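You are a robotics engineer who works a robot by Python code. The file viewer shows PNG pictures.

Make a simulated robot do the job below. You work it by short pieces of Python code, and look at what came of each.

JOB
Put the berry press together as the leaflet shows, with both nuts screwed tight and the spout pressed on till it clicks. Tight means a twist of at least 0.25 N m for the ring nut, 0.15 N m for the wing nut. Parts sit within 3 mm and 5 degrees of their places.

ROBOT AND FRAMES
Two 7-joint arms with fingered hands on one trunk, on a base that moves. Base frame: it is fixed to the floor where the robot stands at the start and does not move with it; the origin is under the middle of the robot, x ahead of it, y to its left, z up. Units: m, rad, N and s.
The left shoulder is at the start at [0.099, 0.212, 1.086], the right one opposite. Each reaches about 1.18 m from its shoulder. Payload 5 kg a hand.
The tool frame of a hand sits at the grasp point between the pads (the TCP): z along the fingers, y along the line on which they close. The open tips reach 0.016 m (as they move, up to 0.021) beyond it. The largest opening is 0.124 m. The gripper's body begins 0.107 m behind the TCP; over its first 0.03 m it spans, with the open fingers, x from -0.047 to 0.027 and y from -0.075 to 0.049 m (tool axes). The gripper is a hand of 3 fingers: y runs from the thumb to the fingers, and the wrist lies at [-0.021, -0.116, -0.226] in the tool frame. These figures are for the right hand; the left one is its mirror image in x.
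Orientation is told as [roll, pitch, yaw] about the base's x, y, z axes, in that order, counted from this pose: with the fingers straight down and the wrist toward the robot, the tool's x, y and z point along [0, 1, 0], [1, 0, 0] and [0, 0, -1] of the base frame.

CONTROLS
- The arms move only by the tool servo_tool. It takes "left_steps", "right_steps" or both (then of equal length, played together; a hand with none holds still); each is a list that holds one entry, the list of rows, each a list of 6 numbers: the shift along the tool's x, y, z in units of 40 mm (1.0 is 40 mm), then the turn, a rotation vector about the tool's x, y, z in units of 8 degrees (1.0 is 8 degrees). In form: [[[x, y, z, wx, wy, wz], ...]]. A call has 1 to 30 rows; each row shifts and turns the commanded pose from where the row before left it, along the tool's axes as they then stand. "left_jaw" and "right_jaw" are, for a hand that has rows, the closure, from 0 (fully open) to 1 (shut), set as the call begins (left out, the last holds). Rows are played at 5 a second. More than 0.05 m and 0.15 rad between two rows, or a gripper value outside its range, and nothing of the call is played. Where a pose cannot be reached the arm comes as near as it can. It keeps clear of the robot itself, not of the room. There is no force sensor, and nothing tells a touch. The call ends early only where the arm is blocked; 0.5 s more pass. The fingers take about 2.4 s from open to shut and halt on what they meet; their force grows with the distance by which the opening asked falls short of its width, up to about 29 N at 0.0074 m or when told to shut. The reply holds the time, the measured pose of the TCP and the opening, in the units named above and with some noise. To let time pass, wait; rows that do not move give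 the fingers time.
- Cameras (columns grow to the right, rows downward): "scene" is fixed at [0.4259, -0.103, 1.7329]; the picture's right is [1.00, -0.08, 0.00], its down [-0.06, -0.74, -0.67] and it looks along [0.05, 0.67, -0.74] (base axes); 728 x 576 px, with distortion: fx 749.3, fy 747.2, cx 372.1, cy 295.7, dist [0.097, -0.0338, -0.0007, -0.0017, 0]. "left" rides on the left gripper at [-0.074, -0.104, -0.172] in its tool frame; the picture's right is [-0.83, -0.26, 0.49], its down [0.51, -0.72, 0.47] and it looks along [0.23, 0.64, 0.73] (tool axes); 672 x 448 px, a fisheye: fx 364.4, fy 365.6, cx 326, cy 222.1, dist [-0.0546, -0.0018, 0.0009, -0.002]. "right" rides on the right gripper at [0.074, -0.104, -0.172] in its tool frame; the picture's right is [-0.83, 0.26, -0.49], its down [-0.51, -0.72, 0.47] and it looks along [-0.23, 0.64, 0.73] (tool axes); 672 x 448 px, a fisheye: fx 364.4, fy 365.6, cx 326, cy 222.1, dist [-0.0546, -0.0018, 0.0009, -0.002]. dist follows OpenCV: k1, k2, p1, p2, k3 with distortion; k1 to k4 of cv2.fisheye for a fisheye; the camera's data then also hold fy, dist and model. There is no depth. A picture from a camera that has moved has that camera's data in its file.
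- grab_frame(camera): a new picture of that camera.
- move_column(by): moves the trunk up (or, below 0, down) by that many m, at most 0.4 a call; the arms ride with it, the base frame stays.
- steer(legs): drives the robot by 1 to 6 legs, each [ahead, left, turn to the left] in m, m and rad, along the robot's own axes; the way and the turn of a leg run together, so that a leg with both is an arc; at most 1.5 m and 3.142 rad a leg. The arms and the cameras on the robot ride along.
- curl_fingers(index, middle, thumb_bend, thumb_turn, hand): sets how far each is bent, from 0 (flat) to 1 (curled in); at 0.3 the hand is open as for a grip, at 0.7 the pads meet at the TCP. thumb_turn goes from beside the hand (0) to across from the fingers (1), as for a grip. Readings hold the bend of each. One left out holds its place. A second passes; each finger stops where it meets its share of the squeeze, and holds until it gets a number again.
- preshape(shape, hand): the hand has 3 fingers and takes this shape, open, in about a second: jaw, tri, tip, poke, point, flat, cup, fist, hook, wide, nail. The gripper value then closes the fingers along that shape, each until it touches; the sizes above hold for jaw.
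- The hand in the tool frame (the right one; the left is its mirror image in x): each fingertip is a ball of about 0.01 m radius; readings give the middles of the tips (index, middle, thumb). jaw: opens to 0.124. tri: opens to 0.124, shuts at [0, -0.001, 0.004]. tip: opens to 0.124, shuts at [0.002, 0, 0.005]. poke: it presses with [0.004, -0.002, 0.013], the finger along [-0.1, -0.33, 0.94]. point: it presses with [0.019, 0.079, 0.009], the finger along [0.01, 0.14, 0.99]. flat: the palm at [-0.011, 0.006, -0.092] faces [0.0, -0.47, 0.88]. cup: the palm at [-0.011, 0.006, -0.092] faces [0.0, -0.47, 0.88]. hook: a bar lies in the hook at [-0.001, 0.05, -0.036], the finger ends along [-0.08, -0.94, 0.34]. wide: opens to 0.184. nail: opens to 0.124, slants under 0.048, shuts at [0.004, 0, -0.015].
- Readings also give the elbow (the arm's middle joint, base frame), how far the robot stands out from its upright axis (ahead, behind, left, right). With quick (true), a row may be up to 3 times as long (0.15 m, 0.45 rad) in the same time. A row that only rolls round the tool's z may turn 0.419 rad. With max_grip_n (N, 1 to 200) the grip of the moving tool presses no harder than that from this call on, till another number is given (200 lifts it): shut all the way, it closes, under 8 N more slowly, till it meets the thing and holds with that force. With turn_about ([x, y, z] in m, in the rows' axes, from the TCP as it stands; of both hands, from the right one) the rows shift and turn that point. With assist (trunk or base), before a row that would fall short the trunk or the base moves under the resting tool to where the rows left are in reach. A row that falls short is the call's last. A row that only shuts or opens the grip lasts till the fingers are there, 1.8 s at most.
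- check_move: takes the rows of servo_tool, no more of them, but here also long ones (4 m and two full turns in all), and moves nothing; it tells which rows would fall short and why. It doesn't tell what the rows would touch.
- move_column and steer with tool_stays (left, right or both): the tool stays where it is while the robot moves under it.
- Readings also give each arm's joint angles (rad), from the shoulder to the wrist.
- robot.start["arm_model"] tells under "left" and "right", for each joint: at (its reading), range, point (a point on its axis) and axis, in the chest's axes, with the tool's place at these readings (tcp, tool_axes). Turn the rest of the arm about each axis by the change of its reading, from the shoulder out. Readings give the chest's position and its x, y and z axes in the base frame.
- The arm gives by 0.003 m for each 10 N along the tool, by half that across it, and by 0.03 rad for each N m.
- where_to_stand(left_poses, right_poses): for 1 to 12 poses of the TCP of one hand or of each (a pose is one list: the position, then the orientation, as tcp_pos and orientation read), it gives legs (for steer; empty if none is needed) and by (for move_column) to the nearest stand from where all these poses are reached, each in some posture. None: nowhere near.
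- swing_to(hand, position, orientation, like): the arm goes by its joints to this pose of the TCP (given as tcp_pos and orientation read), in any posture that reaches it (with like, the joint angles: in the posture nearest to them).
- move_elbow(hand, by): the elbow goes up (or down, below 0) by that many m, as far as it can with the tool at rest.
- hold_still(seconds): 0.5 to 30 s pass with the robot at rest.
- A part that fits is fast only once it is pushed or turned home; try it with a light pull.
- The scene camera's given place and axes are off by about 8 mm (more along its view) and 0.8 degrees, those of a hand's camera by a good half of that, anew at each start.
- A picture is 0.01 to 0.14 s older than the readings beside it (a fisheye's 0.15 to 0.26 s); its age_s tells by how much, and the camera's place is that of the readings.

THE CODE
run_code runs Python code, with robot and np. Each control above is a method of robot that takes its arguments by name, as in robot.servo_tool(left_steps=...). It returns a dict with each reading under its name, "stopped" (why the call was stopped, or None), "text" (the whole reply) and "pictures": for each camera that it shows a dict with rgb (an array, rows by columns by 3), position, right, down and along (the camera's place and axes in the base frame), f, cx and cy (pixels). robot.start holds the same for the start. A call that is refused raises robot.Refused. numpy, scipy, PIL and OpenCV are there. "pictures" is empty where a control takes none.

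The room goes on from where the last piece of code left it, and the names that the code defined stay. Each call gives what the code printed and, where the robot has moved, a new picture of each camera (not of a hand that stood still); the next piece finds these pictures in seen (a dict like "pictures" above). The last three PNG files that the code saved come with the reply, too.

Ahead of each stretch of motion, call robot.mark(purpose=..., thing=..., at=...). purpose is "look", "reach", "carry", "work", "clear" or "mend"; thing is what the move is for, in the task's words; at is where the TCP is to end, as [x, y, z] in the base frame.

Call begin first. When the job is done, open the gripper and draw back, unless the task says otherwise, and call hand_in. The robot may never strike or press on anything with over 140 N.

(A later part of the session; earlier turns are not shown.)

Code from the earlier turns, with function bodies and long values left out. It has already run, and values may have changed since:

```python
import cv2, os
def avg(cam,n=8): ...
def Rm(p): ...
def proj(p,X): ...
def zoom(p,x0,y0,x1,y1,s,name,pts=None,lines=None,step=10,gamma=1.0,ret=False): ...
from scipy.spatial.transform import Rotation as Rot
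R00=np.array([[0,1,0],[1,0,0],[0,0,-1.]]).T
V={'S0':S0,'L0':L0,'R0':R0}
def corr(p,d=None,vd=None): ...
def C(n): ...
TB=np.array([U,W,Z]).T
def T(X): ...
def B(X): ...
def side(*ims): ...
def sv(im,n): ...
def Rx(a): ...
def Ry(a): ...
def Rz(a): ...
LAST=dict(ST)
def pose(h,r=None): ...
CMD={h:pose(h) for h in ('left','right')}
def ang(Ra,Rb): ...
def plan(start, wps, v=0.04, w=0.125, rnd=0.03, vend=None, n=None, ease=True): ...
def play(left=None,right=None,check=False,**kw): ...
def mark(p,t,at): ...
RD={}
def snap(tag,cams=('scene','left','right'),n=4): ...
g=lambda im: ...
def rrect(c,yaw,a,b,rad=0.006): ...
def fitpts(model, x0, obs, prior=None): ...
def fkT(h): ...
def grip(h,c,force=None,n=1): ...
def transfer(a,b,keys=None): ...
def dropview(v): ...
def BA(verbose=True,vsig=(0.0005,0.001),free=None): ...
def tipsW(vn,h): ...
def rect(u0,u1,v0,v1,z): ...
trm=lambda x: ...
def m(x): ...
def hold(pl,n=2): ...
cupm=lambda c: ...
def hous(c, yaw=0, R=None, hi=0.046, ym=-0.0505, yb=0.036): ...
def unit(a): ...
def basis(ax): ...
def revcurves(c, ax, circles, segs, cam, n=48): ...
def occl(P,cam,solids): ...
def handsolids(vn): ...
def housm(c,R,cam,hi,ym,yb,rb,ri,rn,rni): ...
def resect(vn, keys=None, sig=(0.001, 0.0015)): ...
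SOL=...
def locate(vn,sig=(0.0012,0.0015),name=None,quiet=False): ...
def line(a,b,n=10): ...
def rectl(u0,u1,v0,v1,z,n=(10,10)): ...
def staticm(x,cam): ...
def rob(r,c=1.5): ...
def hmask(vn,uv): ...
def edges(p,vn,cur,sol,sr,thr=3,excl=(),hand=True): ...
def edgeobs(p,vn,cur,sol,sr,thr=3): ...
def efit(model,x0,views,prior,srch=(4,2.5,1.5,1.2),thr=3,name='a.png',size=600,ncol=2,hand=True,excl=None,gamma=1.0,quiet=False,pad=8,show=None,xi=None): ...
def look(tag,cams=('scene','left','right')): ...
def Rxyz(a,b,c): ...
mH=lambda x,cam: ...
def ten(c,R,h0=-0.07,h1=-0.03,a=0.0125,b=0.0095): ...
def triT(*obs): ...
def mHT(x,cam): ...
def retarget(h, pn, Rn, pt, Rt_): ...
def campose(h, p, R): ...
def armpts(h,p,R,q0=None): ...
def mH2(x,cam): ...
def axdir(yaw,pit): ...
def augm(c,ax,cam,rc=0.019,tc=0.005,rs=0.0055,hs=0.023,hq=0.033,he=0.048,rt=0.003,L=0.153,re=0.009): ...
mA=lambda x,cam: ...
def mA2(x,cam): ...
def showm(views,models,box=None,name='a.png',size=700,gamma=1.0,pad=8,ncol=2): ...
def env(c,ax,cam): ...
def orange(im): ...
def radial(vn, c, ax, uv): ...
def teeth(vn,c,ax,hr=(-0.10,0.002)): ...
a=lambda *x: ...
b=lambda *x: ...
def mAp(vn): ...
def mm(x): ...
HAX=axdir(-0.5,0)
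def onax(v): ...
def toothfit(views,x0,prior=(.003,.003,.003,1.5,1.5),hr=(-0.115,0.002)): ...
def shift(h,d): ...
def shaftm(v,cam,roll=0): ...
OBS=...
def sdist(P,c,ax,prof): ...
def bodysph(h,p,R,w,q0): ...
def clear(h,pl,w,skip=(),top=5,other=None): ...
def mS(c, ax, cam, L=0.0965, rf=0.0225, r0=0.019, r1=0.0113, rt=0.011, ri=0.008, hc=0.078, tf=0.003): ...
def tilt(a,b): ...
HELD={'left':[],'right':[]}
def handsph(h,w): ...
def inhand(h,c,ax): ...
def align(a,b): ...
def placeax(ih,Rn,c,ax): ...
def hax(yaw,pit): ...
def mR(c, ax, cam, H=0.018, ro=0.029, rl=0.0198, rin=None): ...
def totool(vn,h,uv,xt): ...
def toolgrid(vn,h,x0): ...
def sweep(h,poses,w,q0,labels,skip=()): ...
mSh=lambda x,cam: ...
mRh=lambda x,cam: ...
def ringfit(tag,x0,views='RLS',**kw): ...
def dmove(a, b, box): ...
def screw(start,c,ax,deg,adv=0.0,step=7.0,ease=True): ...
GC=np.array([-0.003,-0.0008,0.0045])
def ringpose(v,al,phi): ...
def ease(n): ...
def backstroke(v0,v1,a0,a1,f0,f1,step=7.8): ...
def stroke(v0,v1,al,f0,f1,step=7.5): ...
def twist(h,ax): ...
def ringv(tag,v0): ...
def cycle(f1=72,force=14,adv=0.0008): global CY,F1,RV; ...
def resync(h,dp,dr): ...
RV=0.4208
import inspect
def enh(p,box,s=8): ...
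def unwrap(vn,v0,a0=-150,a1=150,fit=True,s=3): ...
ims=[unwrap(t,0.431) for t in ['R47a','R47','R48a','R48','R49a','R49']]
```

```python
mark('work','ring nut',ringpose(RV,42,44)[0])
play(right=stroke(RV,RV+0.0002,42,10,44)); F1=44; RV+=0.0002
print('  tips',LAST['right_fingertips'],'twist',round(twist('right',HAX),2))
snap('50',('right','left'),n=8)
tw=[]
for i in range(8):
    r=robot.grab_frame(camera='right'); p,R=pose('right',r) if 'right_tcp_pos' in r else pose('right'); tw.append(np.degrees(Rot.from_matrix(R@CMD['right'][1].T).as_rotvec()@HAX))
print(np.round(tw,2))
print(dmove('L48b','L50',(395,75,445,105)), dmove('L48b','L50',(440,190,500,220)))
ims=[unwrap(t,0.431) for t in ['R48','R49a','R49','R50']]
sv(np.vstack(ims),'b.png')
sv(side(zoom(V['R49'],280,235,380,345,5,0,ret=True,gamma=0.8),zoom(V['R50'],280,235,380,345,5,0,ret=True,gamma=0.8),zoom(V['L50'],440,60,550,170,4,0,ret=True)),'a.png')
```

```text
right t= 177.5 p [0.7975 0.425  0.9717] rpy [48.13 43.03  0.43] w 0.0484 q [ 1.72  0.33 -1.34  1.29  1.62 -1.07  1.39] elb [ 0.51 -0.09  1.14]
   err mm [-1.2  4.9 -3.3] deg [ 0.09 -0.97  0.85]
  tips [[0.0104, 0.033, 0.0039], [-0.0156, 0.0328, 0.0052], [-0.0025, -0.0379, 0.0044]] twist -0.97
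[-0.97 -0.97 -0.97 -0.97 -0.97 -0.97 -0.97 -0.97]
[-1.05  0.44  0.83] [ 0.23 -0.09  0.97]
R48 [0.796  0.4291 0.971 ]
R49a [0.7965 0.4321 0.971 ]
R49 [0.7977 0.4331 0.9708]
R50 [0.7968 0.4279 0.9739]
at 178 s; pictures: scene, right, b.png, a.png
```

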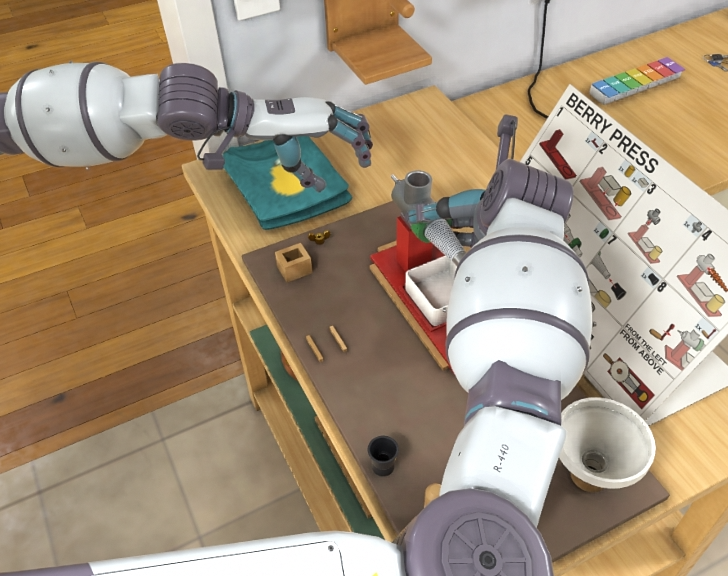

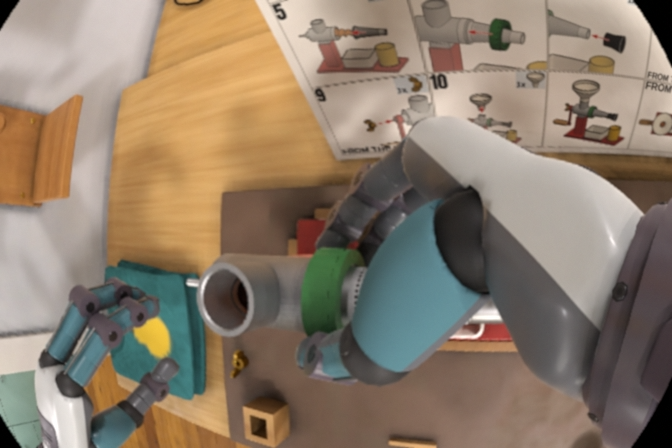

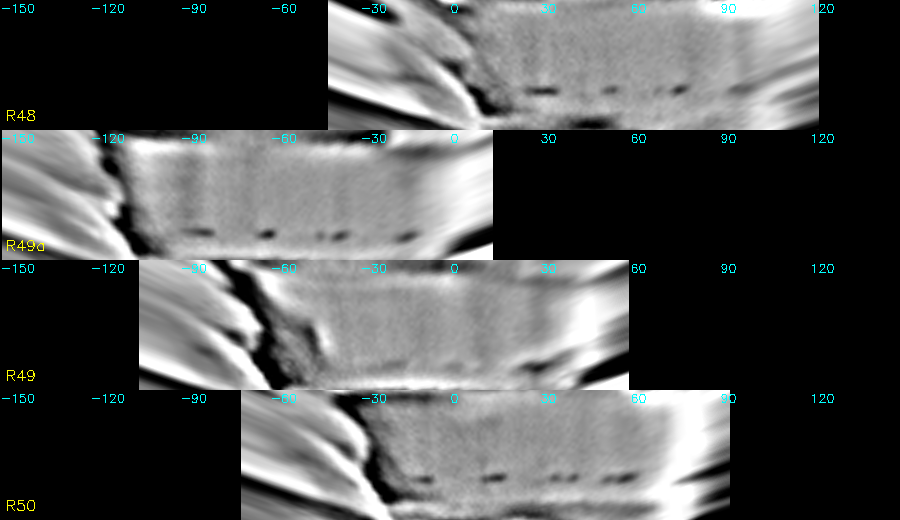

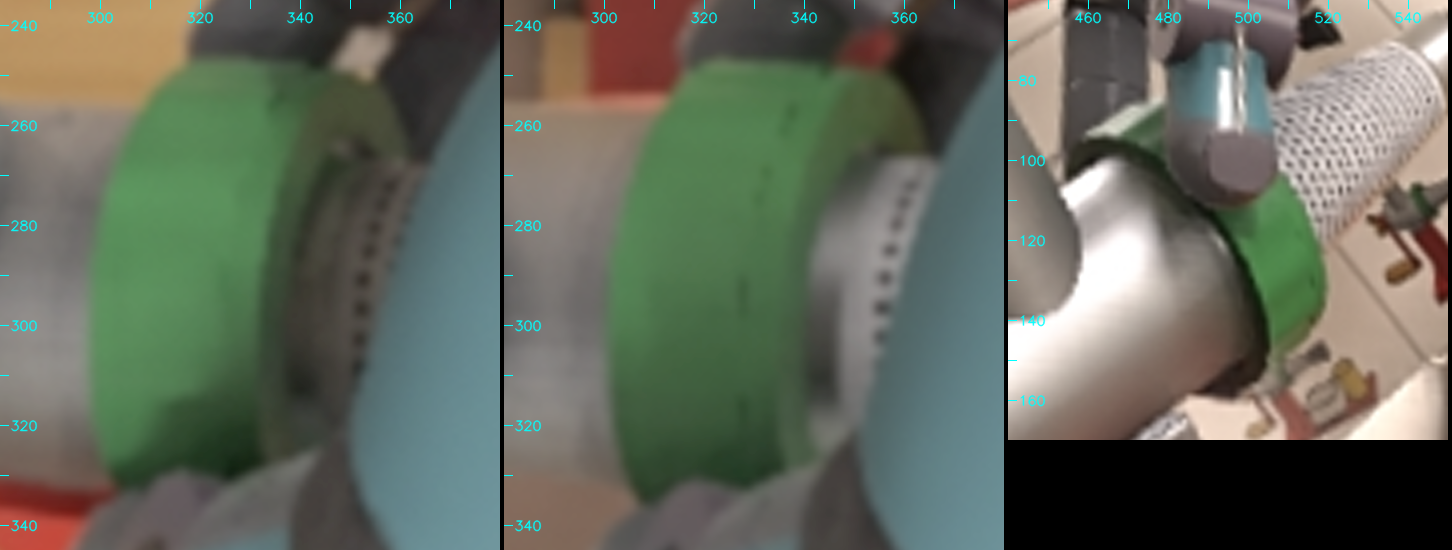

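```python
mark('work','ring nut',ringpose(RV,42,54)[0])
play(right=[ringpose(RV,42,49),ringpose(RV,42,54)]); F1=54
print('  tips',LAST['right_fingertips'],'twist',round(twist('right',HAX),2))
snap('51',('right','left'),n=8)
print(dmove('L48b','L51',(395,75,445,105)), dmove('L48b','L51',(440,190,500,220)))
ims=[unwrap(t,0.431) for t in ['R49a','R49','R50','R51']]
sv(np.vstack(ims),'b.png')
sv(side(zoom(V['R50'],280,235,380,345,5,0,ret=True,gamma=0.8),zoom(V['R51'],280,235,380,345,5,0,ret=True,gamma=0.8),zoom(V['L51'],440,60,550,170,4,0,ret=True)),'a.png')
```

```text
right t= 178.4 p [0.7994 0.425  0.9723] rpy [48.64 53.11  0.61] w 0.0493 q [ 1.72  0.27 -1.32  1.16  1.76 -1.19  1.36] elb [ 0.52 -0.06  1.14]
   err mm [ 0.3  4.9 -1.9] deg [ 0.38 -0.89  0.59]
  tips [[0.0104, 0.0325, 0.004], [-0.0151, 0.0339, 0.005], [0.0007, -0.0384, 0.0035]] twist -0.88
[-0.55  0.46  0.84] [0.6  0.13 0.98]
R49a [0.7965 0.4321 0.971 ]
R49 [0.7977 0.4331 0.9708]
R50 [0.7968 0.4279 0.9739]
R51 [0.7971 0.4289 0.9721]
at 178 s; pictures: scene, right, b.png, a.png
```

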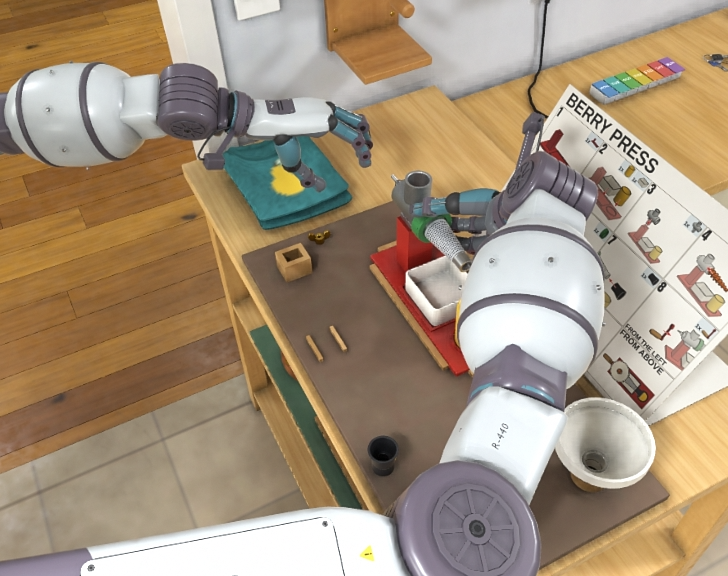

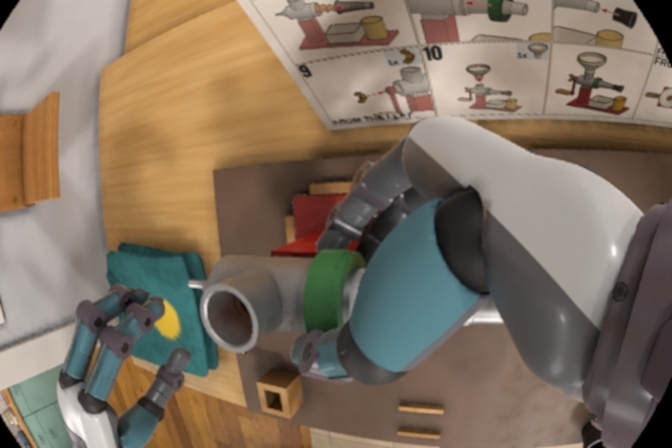

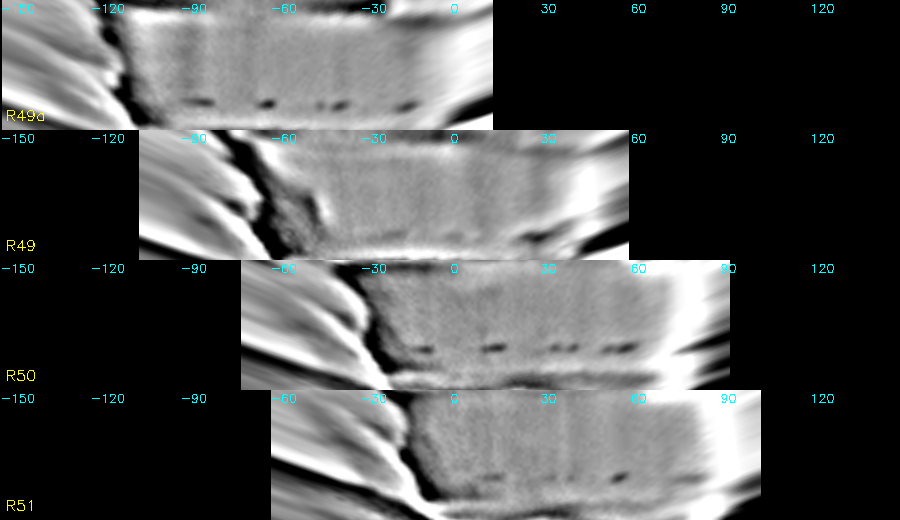

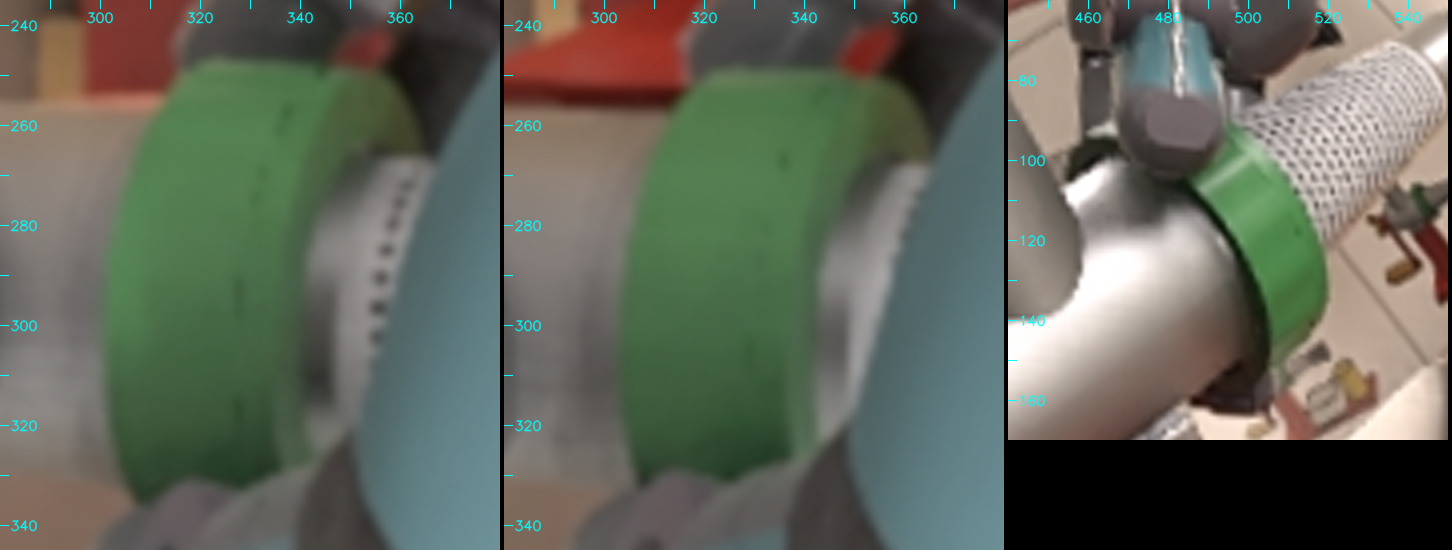

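```python
print(SOL.keys(),OBS.keys(),GC,HELD)
for k in OBS: print(k,OBS[k])
for k in SOL: print(k,SOL[k])
for t in ['L49','L50','L51']:
    print(t,'tray',dmove('L48b',t,(520,175,600,215)),'cup',dmove('L48b',t,(560,85,610,125)))
```

```text
dict_keys(['col', 'tray', 'cup', 'hous', 'neck', 'stud', 'sieve']) dict_keys(['hopper', 'knob', 'spout', 'block', 'plate', 'shirt']) [-0.003  -0.0008  0.0045] {'left': [], 'right': []}
hopper (array([0.8126, 0.035 , 0.833 ]), array([0., 0., 1.]), [(0, 0.022), (0.03, 0.022), (0.075, 0.065), (0.091, 0.065)])
knob (array([0.6006, 0.0768, 0.833 ]), array([0., 0., 1.]), [(0, 0.012), (0.081, 0.012)])
spout (array([0.58  , 0.1705, 0.833 ]), array([0., 0., 1.]), [(0, 0.014), (0.047, 0.02)])
block (array([0.62 , 0.553, 0.833]), array([0., 0., 1.]), [(0, 0.028), (0.036, 0.028)])
plate (array([0.7944, 0.47  , 0.833 ]), array([0., 0., 1.]), [(0, 0.068), (0.012, 0.068)])
shirt (array([0.7 , 0.76, 0.83]), array([0., 0., 1.]), [(0, 0.13), (0.03, 0.13)])
col (array([0.7944, 0.467 , 0.844 ]), array([0., 0., 1.]), [(0, 0.021), (0.0965, 0.021)])
tray (array([0.7944, 0.3785, 0.844 ]), array([0., 0., 1.]), [(0, 0.052), (0.042, 0.052)])
cup (array([0.7947, 0.288 , 0.844 ]), array([0., 0., 1.]), [(0, 0.029), (0.074, 0.031)])
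hous (array([0.79472613, 0.419     , 0.972     ]), array([0., 1., 0.]), [(0, 0.0245), (0.085, 0.0245), (0.0851, 0.012), (0.094, 0.012)])
neck (array([0.79472613, 0.46728991, 0.972     ]), array([0., 0., 1.]), [(0, 0.02), (0.0475, 0.02)])
stud (array([0.795 , 0.516 , 0.9718]), array([0., 1., 0.]), [(0, 0.0055), (0.011, 0.0055), (0.0111, 0.003), (0.028, 0.003)])
sieve (array([0.7938, 0.3245, 0.971 ]), array([0., 1., 0.]), [(0, 0.0111), (0.018, 0.0115), (0.091, 0.0195), (0.0911, 0.023), (0.0945, 0.023)])
L49 tray [0.2  0.67 0.99] cup [0.18 0.4  0.91]
L50 tray [0.04 0.18 1.  ] cup [0.13 0.33 0.98]
L51 tray [0.16 0.32 1.  ] cup [0.26 0.45 0.98]
at 178 s; pictures: none, as the robot has not moved
```

```python
c=np.array([0.580,0.1705,0.857]); L=[]
for k in V:
    try: p=C(k)
    except Exception as e: continue
    uv=proj(p,B(c))[0]; d=np.linalg.norm(T(p['position'])-c); H_,W_=p['rgb'].shape[:2]
    z=(B(c)-p['position'])@p['along']
    if 20<uv[0]<W_-20 and 20<uv[1]<H_-20 and z>0 and k[0]!='S': L.append((round(d,3),k,uv.round(0),round(np.degrees(np.arcsin((T(p['position'])-c)[2]/d)))))
for l in sorted(L,key=lambda x:x[0])[:30]: print(l)
```

```text
(np.float64(0.213), 'R3', array([117., 209.]), 60)
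(np.float64(0.232), 'R5', array([201., 169.]), 52)
(np.float64(0.233), 'R4', array([200., 169.]), 52)
(np.float64(0.287), 'R18', array([480., 393.]), 37)
(np.float64(0.314), 'R2', array([115., 277.]), 70)
(np.float64(0.343), 'R11', array([396., 402.]), 50)
(np.float64(0.343), 'R13', array([395., 403.]), 50)
(np.float64(0.343), 'R14', array([396., 403.]), 50)
(np.float64(0.344), 'R12', array([396., 403.]), 50)
(np.float64(0.344), 'R15', array([396., 403.]), 50)
(np.float64(0.344), 'R16', array([396., 402.]), 50)
(np.float64(0.344), 'R17', array([395., 403.]), 50)
(np.float64(0.437), 'L1', array([596., 247.]), 63)
(np.float64(0.439), 'L0', array([599., 244.]), 63)
(np.float64(0.464), 'R43', array([591., 394.]), 37)
(np.float64(0.469), 'R44', array([593., 372.]), 35)
(np.float64(0.47), 'R45', array([595., 371.]), 35)
(np.float64(0.47), 'R46', array([595., 373.]), 35)
(np.float64(0.471), 'R48', array([595., 376.]), 34)
(np.float64(0.471), 'R48b', array([595., 376.]), 34)
(np.float64(0.472), 'R47', array([595., 373.]), 35)
at 178 s; pictures: none, as the robot has not moved
```

```python
ims=[]
for k in ['R3','R5','R18','R2','R11','S48b']:
    p=C(k); uv=proj(p,B(c))[0]; d=np.linalg.norm(T(p['position'])-c); hw=int(0.042/d*p['f'])
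    ims.append(cv2.resize(zoom(V[k],uv[0]-hw,uv[1]-hw,uv[0]+hw,uv[1]+hw,480/(2*hw),0,ret=True,gamma=0.55),(480,480)))
sv(np.vstack([side(*ims[:3]),side(*ims[3:])]),'a.png')
sv(zoom(V['R50'],490,0,672,150,6,0,ret=True),'b.png')
```

```text
at 178 s; pictures: a.png, b.png
```

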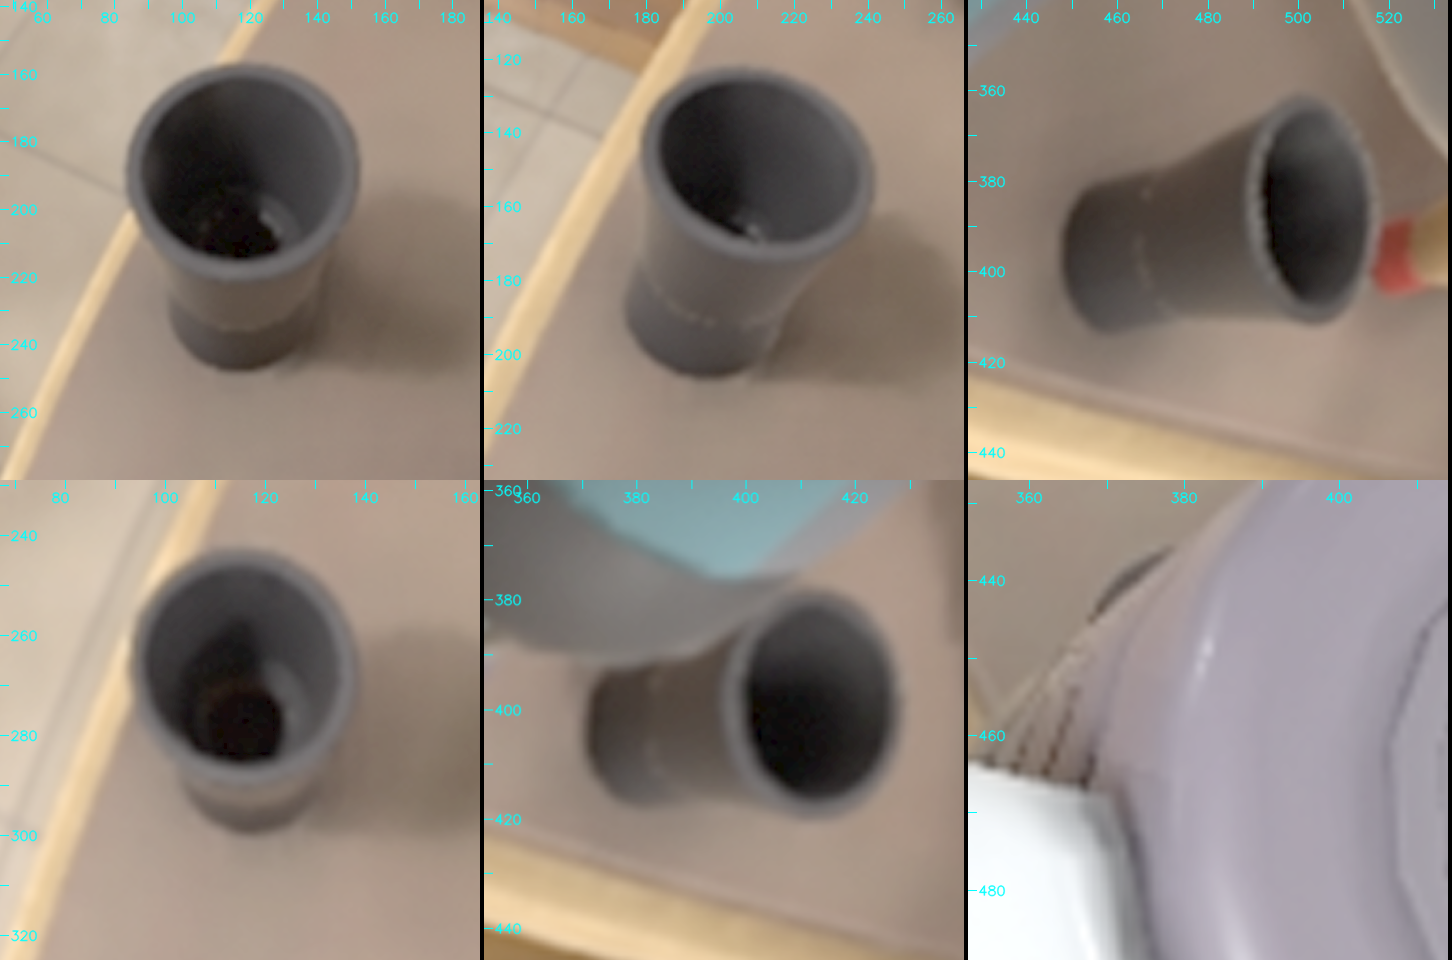

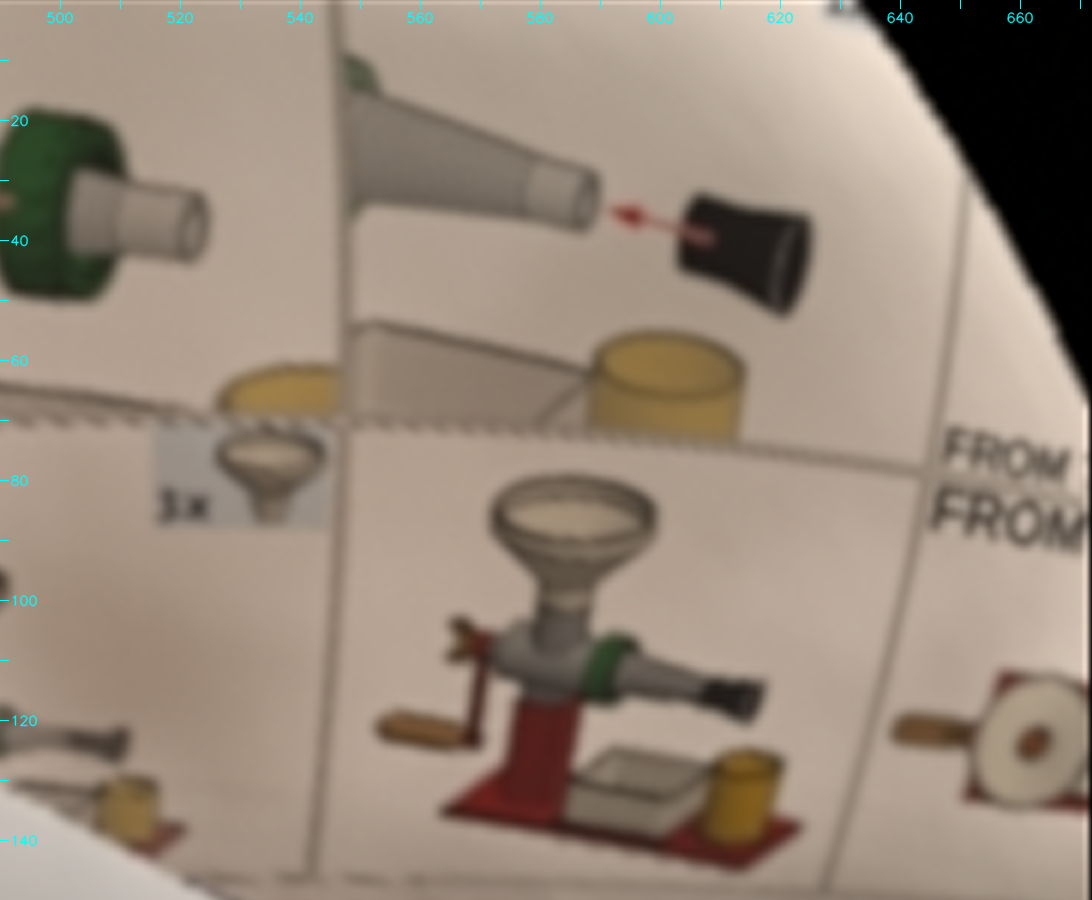

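```python
def mP(c,ax,cam,r1,h1,r2,H,t=0.0022):
    # spout: c middle of the narrow end, ax toward the flare
    ax=unit(ax); cir=[(0,r1),(H,r2)]
    if (cam-c)@ax>H: cir+=[(H,r2-t)]
    elif (cam-c)@ax<0: cir+=[(0,0.0115)]
    return revcurves(c,ax,cir,[(0,r1,h1,r1+1e-6),(h1,r1,H,r2)],cam),[(np.array(c),ax,[(0,r1),(h1,r1),(H,r2)])]
for vs in (['R3','R5','R2'],['R18','R11'],['R3','R5','R18','R2','R11','S50']):
    x=efit(lambda x,cam:mP(np.array([x[0],x[1],x[2]]),[0,0,1.],cam,*x[3:8]),[0.580,0.1705,0.834,0.0145,0.016,0.0195,0.046,0.0022],vs,[.003,.003,.001,.002,.004,.002,.004,.001],ncol=3,size=480,gamma=0.55)
```

```text
efit [0.5798 0.1698 0.8346 0.0136 0.0166 0.0179 0.0478 0.0001] 
  sd [0.0001 0.0003 0.0006 0.0002 0.0028 0.0001 0.0005 0.0001] n {'R3': 102, 'R5': 117, 'R2': 108} med 0.29
efit [0.5814 0.1684 0.8337 0.0148 0.0158 0.0171 0.0453 0.0002] 
  sd [0.0002 0.0005 0.0005 0.0002 0.0032 0.0002 0.0004 0.0002] n {'R18': 132, 'R11': 138} med 0.23
Traceback (most recent call last):
  File "code101", line 9, in <module>
    x=efit(lambda x,cam:mP(np.array([x[0],x[1],x[2]]),[0,0,1.],cam,*x[3:8]),[0.580,0.1705,0.834,0.0145,0.016,0.0195,0.046,0.0022],vs,[.003,.003,.001,.002,.004,.002,.004,.001],ncol=3,size=480,gamma=0.55)
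  File "code37", line 25, in efit
    x0=np.array(x0,float); x=x0.copy() if xi is None else np.array(xi,float); prior=np.array(prior,float); fr=prior>0; allv=list(dict.fromkeys(list(views)+list(show or []))); Cs={v:C(v) for v in allv}
                                                                                                                                                                                     ~^^^
  File "code7", line 12, in C
    def C(n): return corr(V[n],None,VD.get(n))
                          ~^^^
KeyError: 'S50'
at 178 s; pictures: a.png
```

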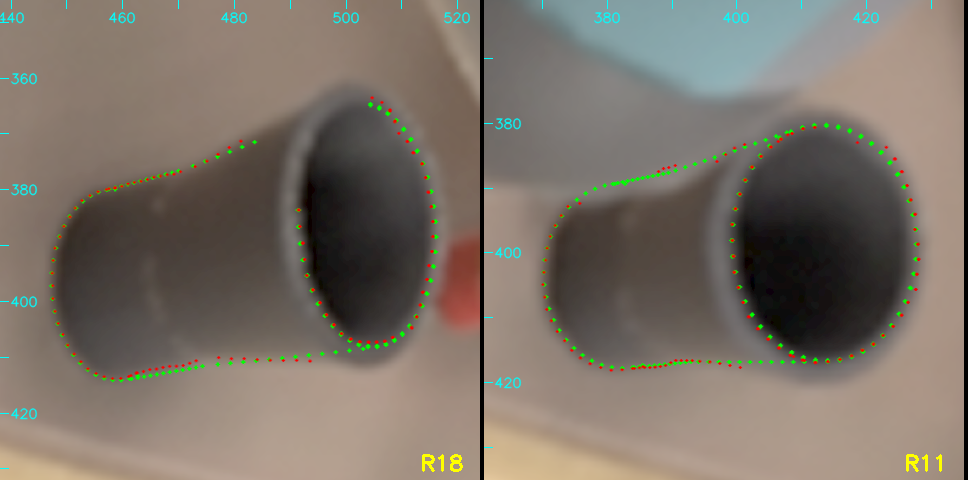

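```python
GS=np.array([-0.002,-0.001,0.0047])   # grip centre for thin upright cylinders, right hand
SPC=np.array([0.5803,0.1695,0.834])
def sp_pick(psi,dz=0): R=Rz(psi)@R00; return (SPC+[0,0,0.020+dz]-R@GS,R)
def sp_place(phi,vend,al=0): R=Rz(-0.5)@Ry(phi)@Rx(90-al)@R00; return (onax(vend-0.020)+[0,0,-0.001]-R@GS,R)
print(onax(0.3255))
q0=LAST['right_joint angles']
sweep('right',[sp_pick(a) for a in (-20,0,20,40)],0.065,q0,['pick %d'%a for a in (-20,0,20,40)],skip=('spout',))
for ve in (0.31,0.3415):
    sweep('right',[sp_place(a,ve) for a in (0,10,20,30,40)],0.03,q0,['place %.3f %d'%(ve,a) for a in (0,10,20,30,40)],skip=('spout','sieve'))
```

```text
[0.79356258 0.3255054  0.9718    ]
pick -20 ['table 10 index', 'knob 36 middle', 'hopper 122 middle'] q [ 1.9   0.66 -1.91  2.24  0.66 -1.6   2.05] e 0.0 elb [ 0.46 -0.23  1.21]
pick 0 ['table 10 index', 'knob 56 middle', 'hopper 123 middle'] q [ 1.95  0.75 -1.97  2.27  0.57 -1.33  1.76] e 0.0 elb [ 0.43 -0.27  1.23]
pick 20 ['table 10 index', 'knob 67 palm', 'hopper 136 middle'] q [ 2.01  0.82 -2.03  2.26  0.57 -1.04  1.45] e 0.0 elb [ 0.41 -0.29  1.25]
pick 40 ['table 10 index', 'knob 56 thumb', 'cup 132 middle'] q [ 2.1   0.85 -2.13  2.21  0.69 -0.72  1.08] e 0.0 elb [ 0.4  -0.31  1.27]
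place 0.310 0 ['knob 7 neck', 'hopper 17 wrist', 'table 25 ball'] q [ 1.01  0.54 -0.75  1.62  1.87 -0.29  0.48] e 0.0 elb [ 0.31 -0.19  0.92]
place 0.310 10 ['cup 19 middle', 'knob 24 wrist', 'hopper 27 wrist'] q [ 1.19  0.66 -1.02  1.65  1.74 -0.17  0.91] e 0.0 elb [ 0.35 -0.24  0.98]
place 0.310 20 ['cup 13 middle', 'hopper 38 wrist', 'knob 40 wrist'] q [ 1.38  0.73 -1.28  1.67  1.55 -0.13  1.4 ] e 0.0 elb [ 0.38 -0.26  1.05]
place 0.310 30 ['cup 4 middle', 'hopper 49 palm', 'knob 59 wrist'] q [ 1.45  0.74 -1.32  1.68  1.5  -0.22  1.64] e 0.0 elb [ 0.39 -0.26  1.07]
place 0.310 40 ['cup -3 middle', 'hopper 51 palm', 'tray 58 middle'] q [ 1.48  0.74 -1.32  1.68  1.56 -0.34  1.74] e 0.0 elb [ 0.39 -0.26  1.08]
place 0.342 0 ['knob 14 wrist', 'hopper 25 wrist', 'cup 26 middle'] q [ 1.5   0.68 -1.52  1.61  1.37  0.25  1.37] e 0.0 elb [ 0.41 -0.24  1.07]
place 0.342 10 ['cup 17 middle', 'knob 24 wrist', 'hopper 35 wrist'] q [ 1.47  0.69 -1.43  1.64  1.6   0.08  1.25] e 0.0 elb [ 0.4  -0.24  1.06]
place 0.342 20 ['cup 8 middle', 'knob 40 wrist', 'hopper 45 wrist'] q [ 1.67  0.7  -1.68  1.66  1.98  0.11  1.16] e 0.0 elb [ 0.43 -0.25  1.13]
place 0.342 30 ['cup -1 middle', 'tray 46 middle', 'hopper 55 wrist'] q [ 1.8   0.69 -1.81  1.67  2.17  0.07  1.2 ] e 0.0 elb [ 0.44 -0.24  1.17]
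place 0.342 40 ['cup -11 middle', 'tray 42 middle', 'hopper 65 wrist'] q [ 1.89  0.67 -1.9   1.67  2.3  -0.    1.29] e 0.0 elb [ 0.45 -0.24  1.2 ]
at 178 s; pictures: none, as the robot has not moved
```

```python
def back(pose_,d): return (pose_[0]-pose_[1][:,2]*d,pose_[1])
p1=back(ringpose(RV,42,36),0.018); p2=back(ringpose(RV,48,8),0.07); p3=(np.array([0.66,0.24,1.0]),Rz(15)@Rx(15)@R00); hv=sp_pick(20,0.05)
pl=plan(CMD['right'],[p1,p2,p3,hv],v=[0.02,0.035,0.045,0.04],rnd=0.02)
clear('right',pl,0.073,top=7)
r=play(right=pl,check=True)
```

```text
clear(16 rows): ['hous 11mm thumb@0', 'sieve 13mm thumb@0', 'neck 22mm thumb@0', 'col 24mm index@0', 'spout 25mm thumb@15', 'tray 33mm middle@0', 'cup 55mm middle@0'] joint margin 0.21 j 4
every row is in reach
right fingertips at the last pose, as now bent (base frame): [[0.486, 0.416, 0.902], [0.505, 0.399, 0.901], [0.441, 0.361, 0.902]]
at 178 s; pictures: scene
```

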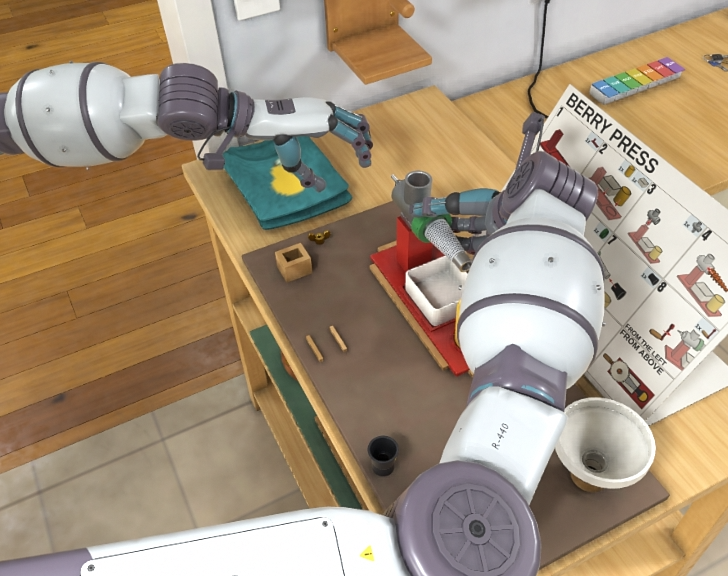

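```python
mark('clear','ring nut',p2[0])
play(right=[CMD['right']]*3,right_jaw=0.42)
mark('reach','spout',hv[0])
play(right=hold(pl,1))
look('52')
sv(zoom(V['L52'],400,20,600,220,4,0,ret=True),'b.png')
```

```text
right t= 180.1 p [0.8015 0.4218 0.9723] rpy [48.13 54.03  0.09] w 0.07 q [ 1.73  0.27 -1.32  1.14  1.77 -1.21  1.36] elb [ 0.51 -0.06  1.14]
   err mm [ 2.4  1.6 -1.9] deg [0.08 0.03 0.49]
right t= 183.9 p [0.585  0.1715 0.9055] rpy [-0.29  0.   20.43] w 0.0701 q [ 1.83  0.88 -1.71  2.29  0.69 -1.17  1.24] elb [ 0.39 -0.32  1.2 ]
   err mm [ 4.5 -0.2 -3.2] deg [-0.27 -0.1   0.43]
L52 pts 20 edges 316 shift(table) mm [ 0.6  1.8 -0.2] rot mrad [ 1.1  0.6 -0.9] med 0.55
R52 pts 12 edges 112 shift(table) mm [ 0.8 -0.5  0.1] rot mrad [-0.3 -0.  -2. ] med 0.33
at 184 s; pictures: scene, right, b.png
```

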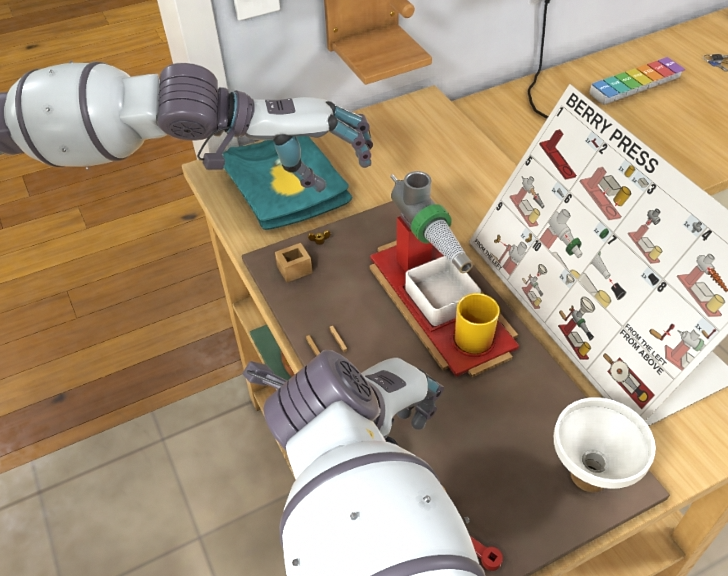

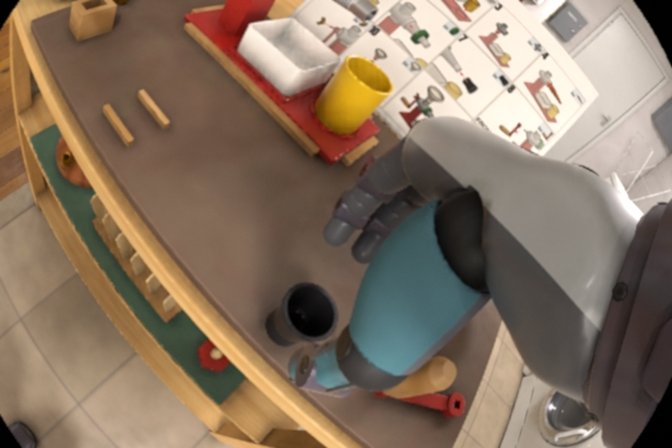

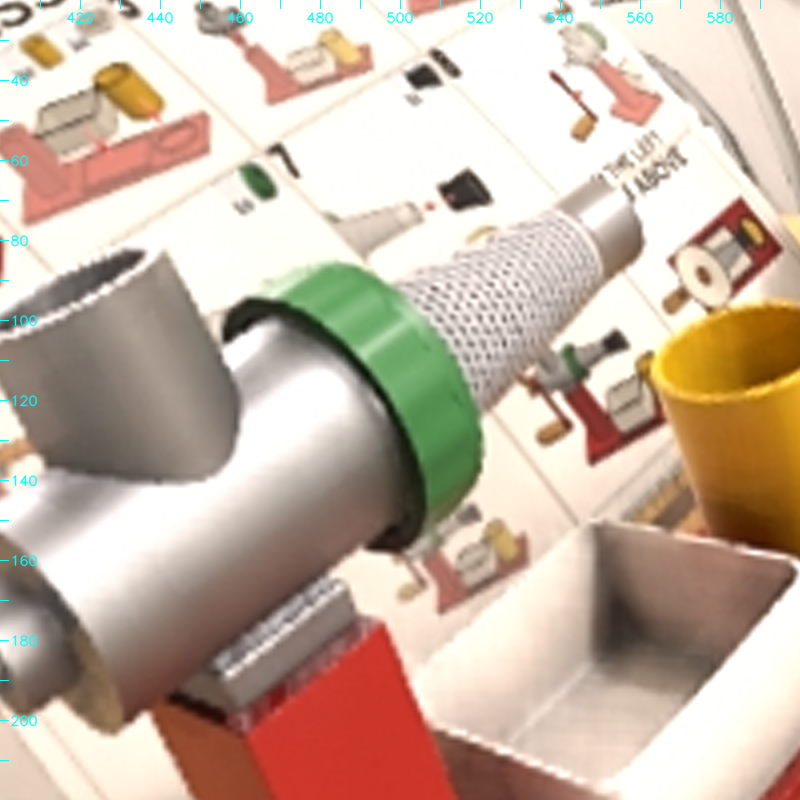

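```python
pf,Rf=fkT('right')[:2]; print('fk err',((pf-CMD['right'][0])*1000).round(1),np.degrees(Rot.from_matrix(Rf@CMD['right'][1].T).as_rotvec()).round(2))
def mP(c,ax,cam,r1=0.0137,h1=0.016,r2=0.0193,H=0.046,ri=0.0174,inner=True,outer=False):
    ax=unit(ax); hc=(cam-c)@ax; cir=[(0,r1)]
    if hc>H: cir+=([(H,ri)] if inner else [])+([(H,r2)] if outer else [])
    else: cir+=[(H,r2)]
    if hc<0: cir+=[(0,0.0115)]
    return revcurves(c,ax,cir,[(0,r1,h1,r1+1e-6),(h1,r1,H,r2)],cam),[(np.array(c),ax,[(0,r1),(h1,r1),(H-0.001,r2)])]
x=efit(lambda x,cam:mP(np.array(x[:3]),[0,0,1.],cam,x[3],0.016,x[4],x[5],x[6]),[0.580,0.1695,0.834,0.0137,0.0193,0.046,0.0174],['R52','R3','R5','R18','R2'],[.003,.003,.001,.001,.001,.002,.001],ncol=3,size=480,gamma=0.55)
x2=efit(lambda y,cam:mP(np.array(y[:3]),[0,0,1.],cam,x[3],0.016,x[4],x[5],x[6]),x[:3],['R52'],[.003,.003,.0005],name=None)
```

```text
fk err [ 5.1 -0.1 -2.3] [-0.19 -0.03  0.41]
efit [0.5807 0.1704 0.8353 0.0142 0.0192 0.0458 0.0172] 
  sd [0.0001 0.0001 0.0003 0.0001 0.0003 0.0003 0.0001] n {'R52': 78, 'R3': 63, 'R5': 81, 'R18': 91, 'R2': 76} med 0.24
efit [0.5813 0.1699 0.8352] 
  sd [0.0003 0.0002 0.0005] n {'R52': 76} med 0.27
at 184 s; pictures: a.png
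```

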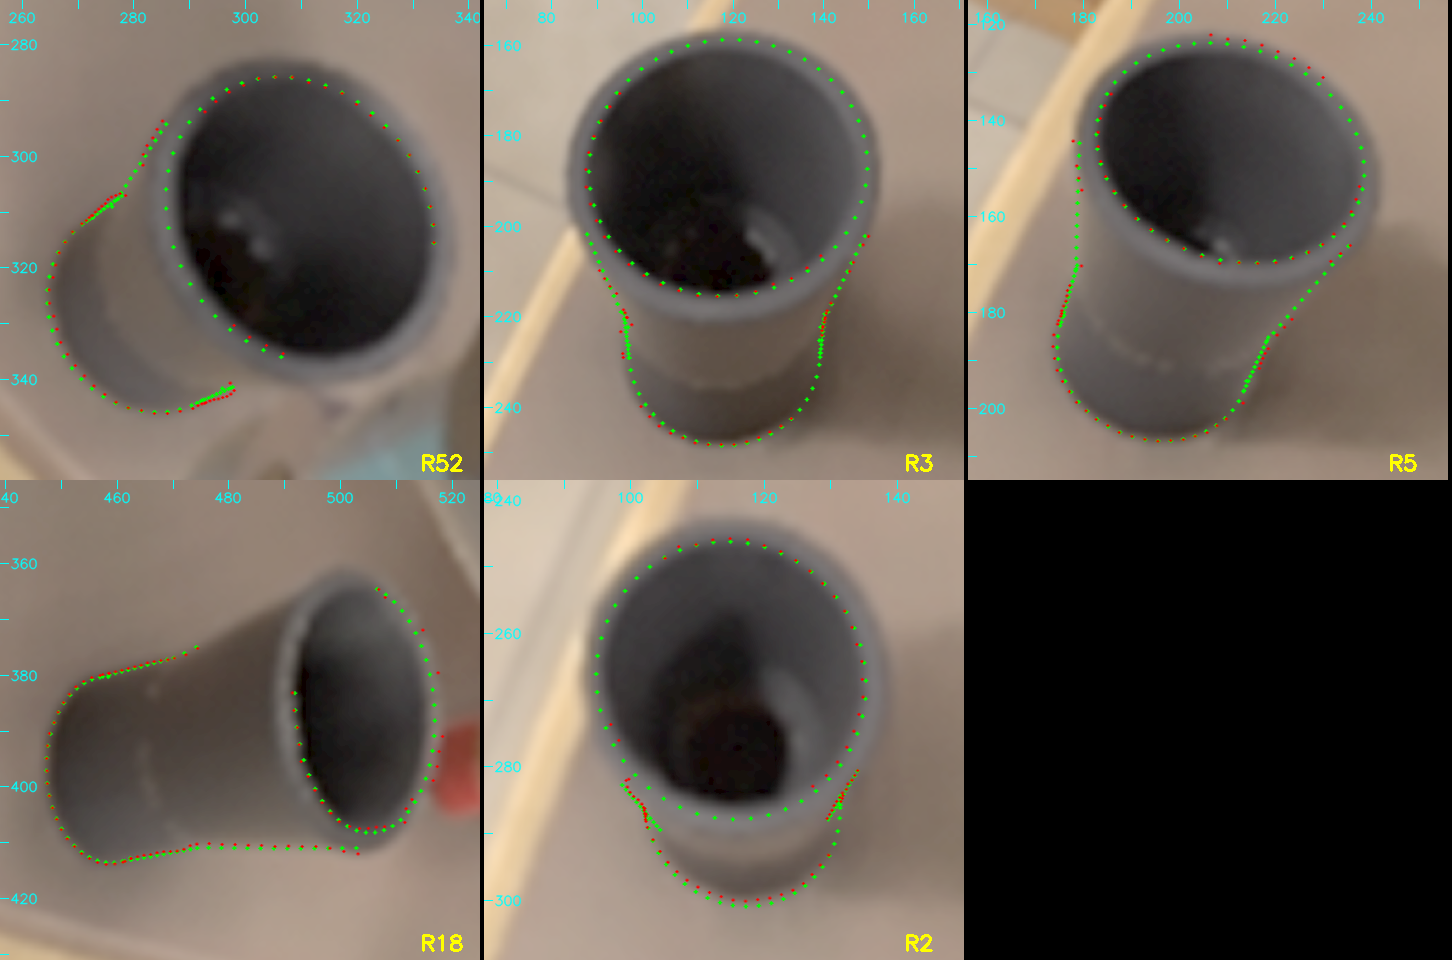

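```python
resync('right',[5.0,-0.4,-2.8],[-0.2,-0.05,0.42])
GS=np.array([-0.003,0.0,0.0047]); SPC=np.array([0.5810,0.1701,0.835]); SPP=(0.0142,0.016,0.0193,0.046,0.0172)
gp=sp_pick(20,-0.001)
mark('reach','spout',gp[0])
pl=plan(CMD['right'],[sp_pick(20,0.035),gp],v=0.02,rnd=0.01)
play(right=hold(pl,1),right_jaw=0.52)
look('53',('right',))
x2=efit(lambda y,cam:mP(np.array(y[:3]),[0,0,1.],cam,*SPP),SPC,['R53'],[.003,.003,.0005],gamma=0.55)
print(inhand('right',x2[:3]+[0,0,0.019],[0,0,1]),LAST['right_fingertips'])
```

```text
right t= 185.4 p [0.5779 0.1742 0.8583] rpy [-0.11  0.06 19.91] w 0.0598 q [ 1.76  0.87 -1.76  2.26  0.57 -1.14  1.29] elb [ 0.39 -0.31  1.18]
   err mm [-2.1  1.3 -0.4] deg [-0.13  0.01 -0.09]
R53 pts 10 edges 72 shift(table) mm [-2.4 -0.8  1.9] rot mrad [ 0.7 -0.6  0.6] med 0.34
efit [0.5803 0.1711 0.835 ] 
  sd [0.0006 0.0003 0.0005] n {'R53': 27} med 0.16
(array([-0.00181508, -0.00026412,  0.00472515]), array([ 0.,  0., -1.])) [[0.0088, 0.0382, 0.0053], [-0.0147, 0.0405, 0.0052], [0.0006, -0.041, 0.0029]]
at 185 s; pictures: scene, right, a.png
```

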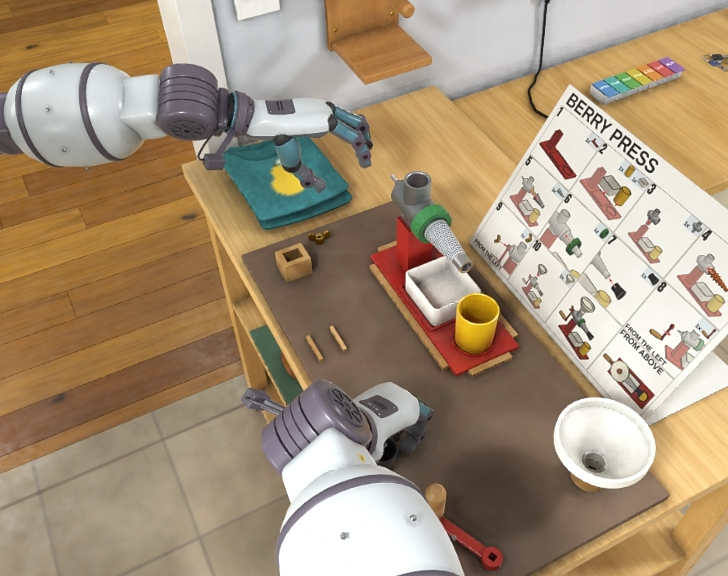

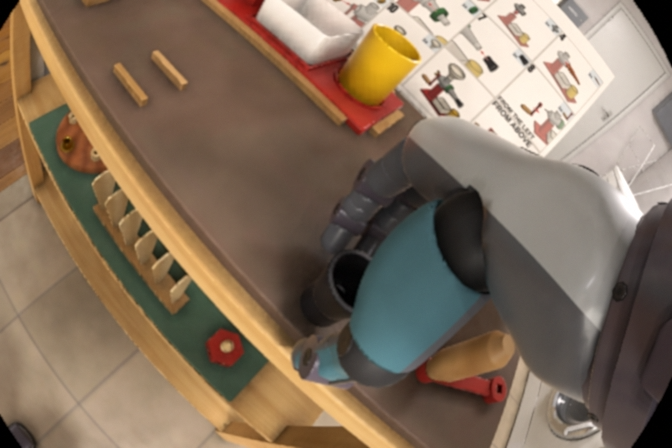

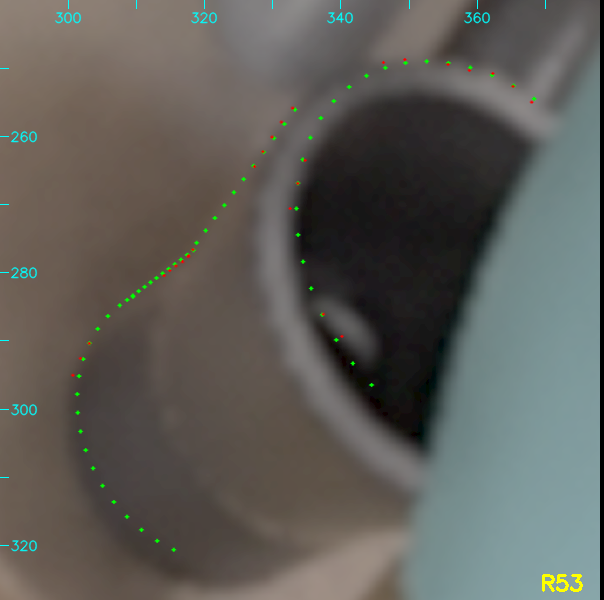

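```python
sv(zoom(V['R53'],285,230,385,340,8,0,ret=True,gamma=0.55),'b.png')
```

```text
at 185 s; pictures: b.png
```

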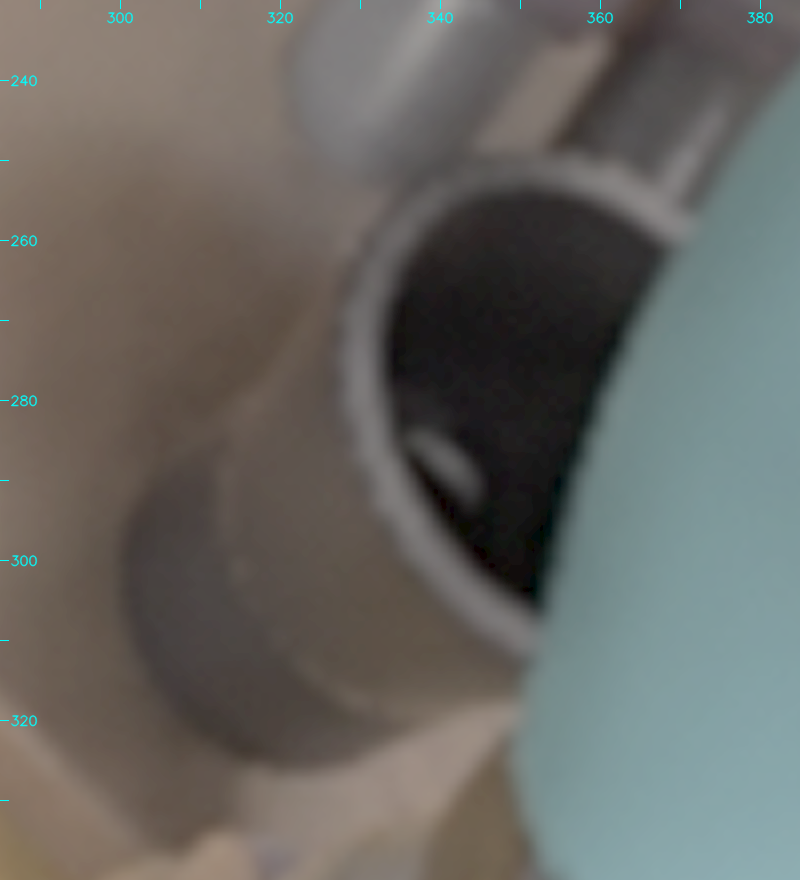

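```python
def circ3(c,ax,r,n=96):
    a,b=basis(unit(ax)); t=np.linspace(0,2*np.pi,n+1)[:,None]; return np.array(c)+r*(np.cos(t)*a+np.sin(t)*b)
def toolof(vn,h,P,ax=None):
    # a point measured in the hand's own picture, told in that hand's tool frame
    c=C(vn); c0=corr(V[vn],None,None); p0,R0_=pose(h,RD[vn])
    dR=Rm(c0).T@Rm(c); X=c0['position']+dR@(B(P)-c['position'])
    o=R0_.T@(T(X)-p0)
    return o if ax is None else (o,R0_.T@(TB.T@dR@TB@unit(ax)))
px=lambda L,x0,y0,s:[(x0+a/s,y0+b/s) for a,b in L]
inner=px([(385,360),(395,280),(440,215),(520,190),(600,205),(660,238),(395,430),(425,495),(470,558),(525,605)],285,230,8)
foot=px([(122,580),(135,520),(165,478),(135,650),(180,718),(240,760),(300,770),(350,755)],285,230,8)
xs=fitpts(lambda x:{'i':circ3(x[:3]+np.array([0,0,0.046]),[0,0,1.],0.0172),'f':circ3(x[:3],[0,0,1.],0.0142)},SPC,[('R53','i',inner),('R53','f',foot)],[.004,.004,.001])
print(toolof('R53','right',xs+[0,0,0.019]), ((fkT('right')[0]-CMD['right'][0])*1000).round(1))
```

```text
fit [0.5786 0.1696 0.834 ] sd [0.0005 0.0001 0.0006] rms 0.57
[-0.00485855  0.00145106  0.00714219] [-3.1  0.8 -1. ]
at 185 s; pictures: none, as the robot has not moved
```

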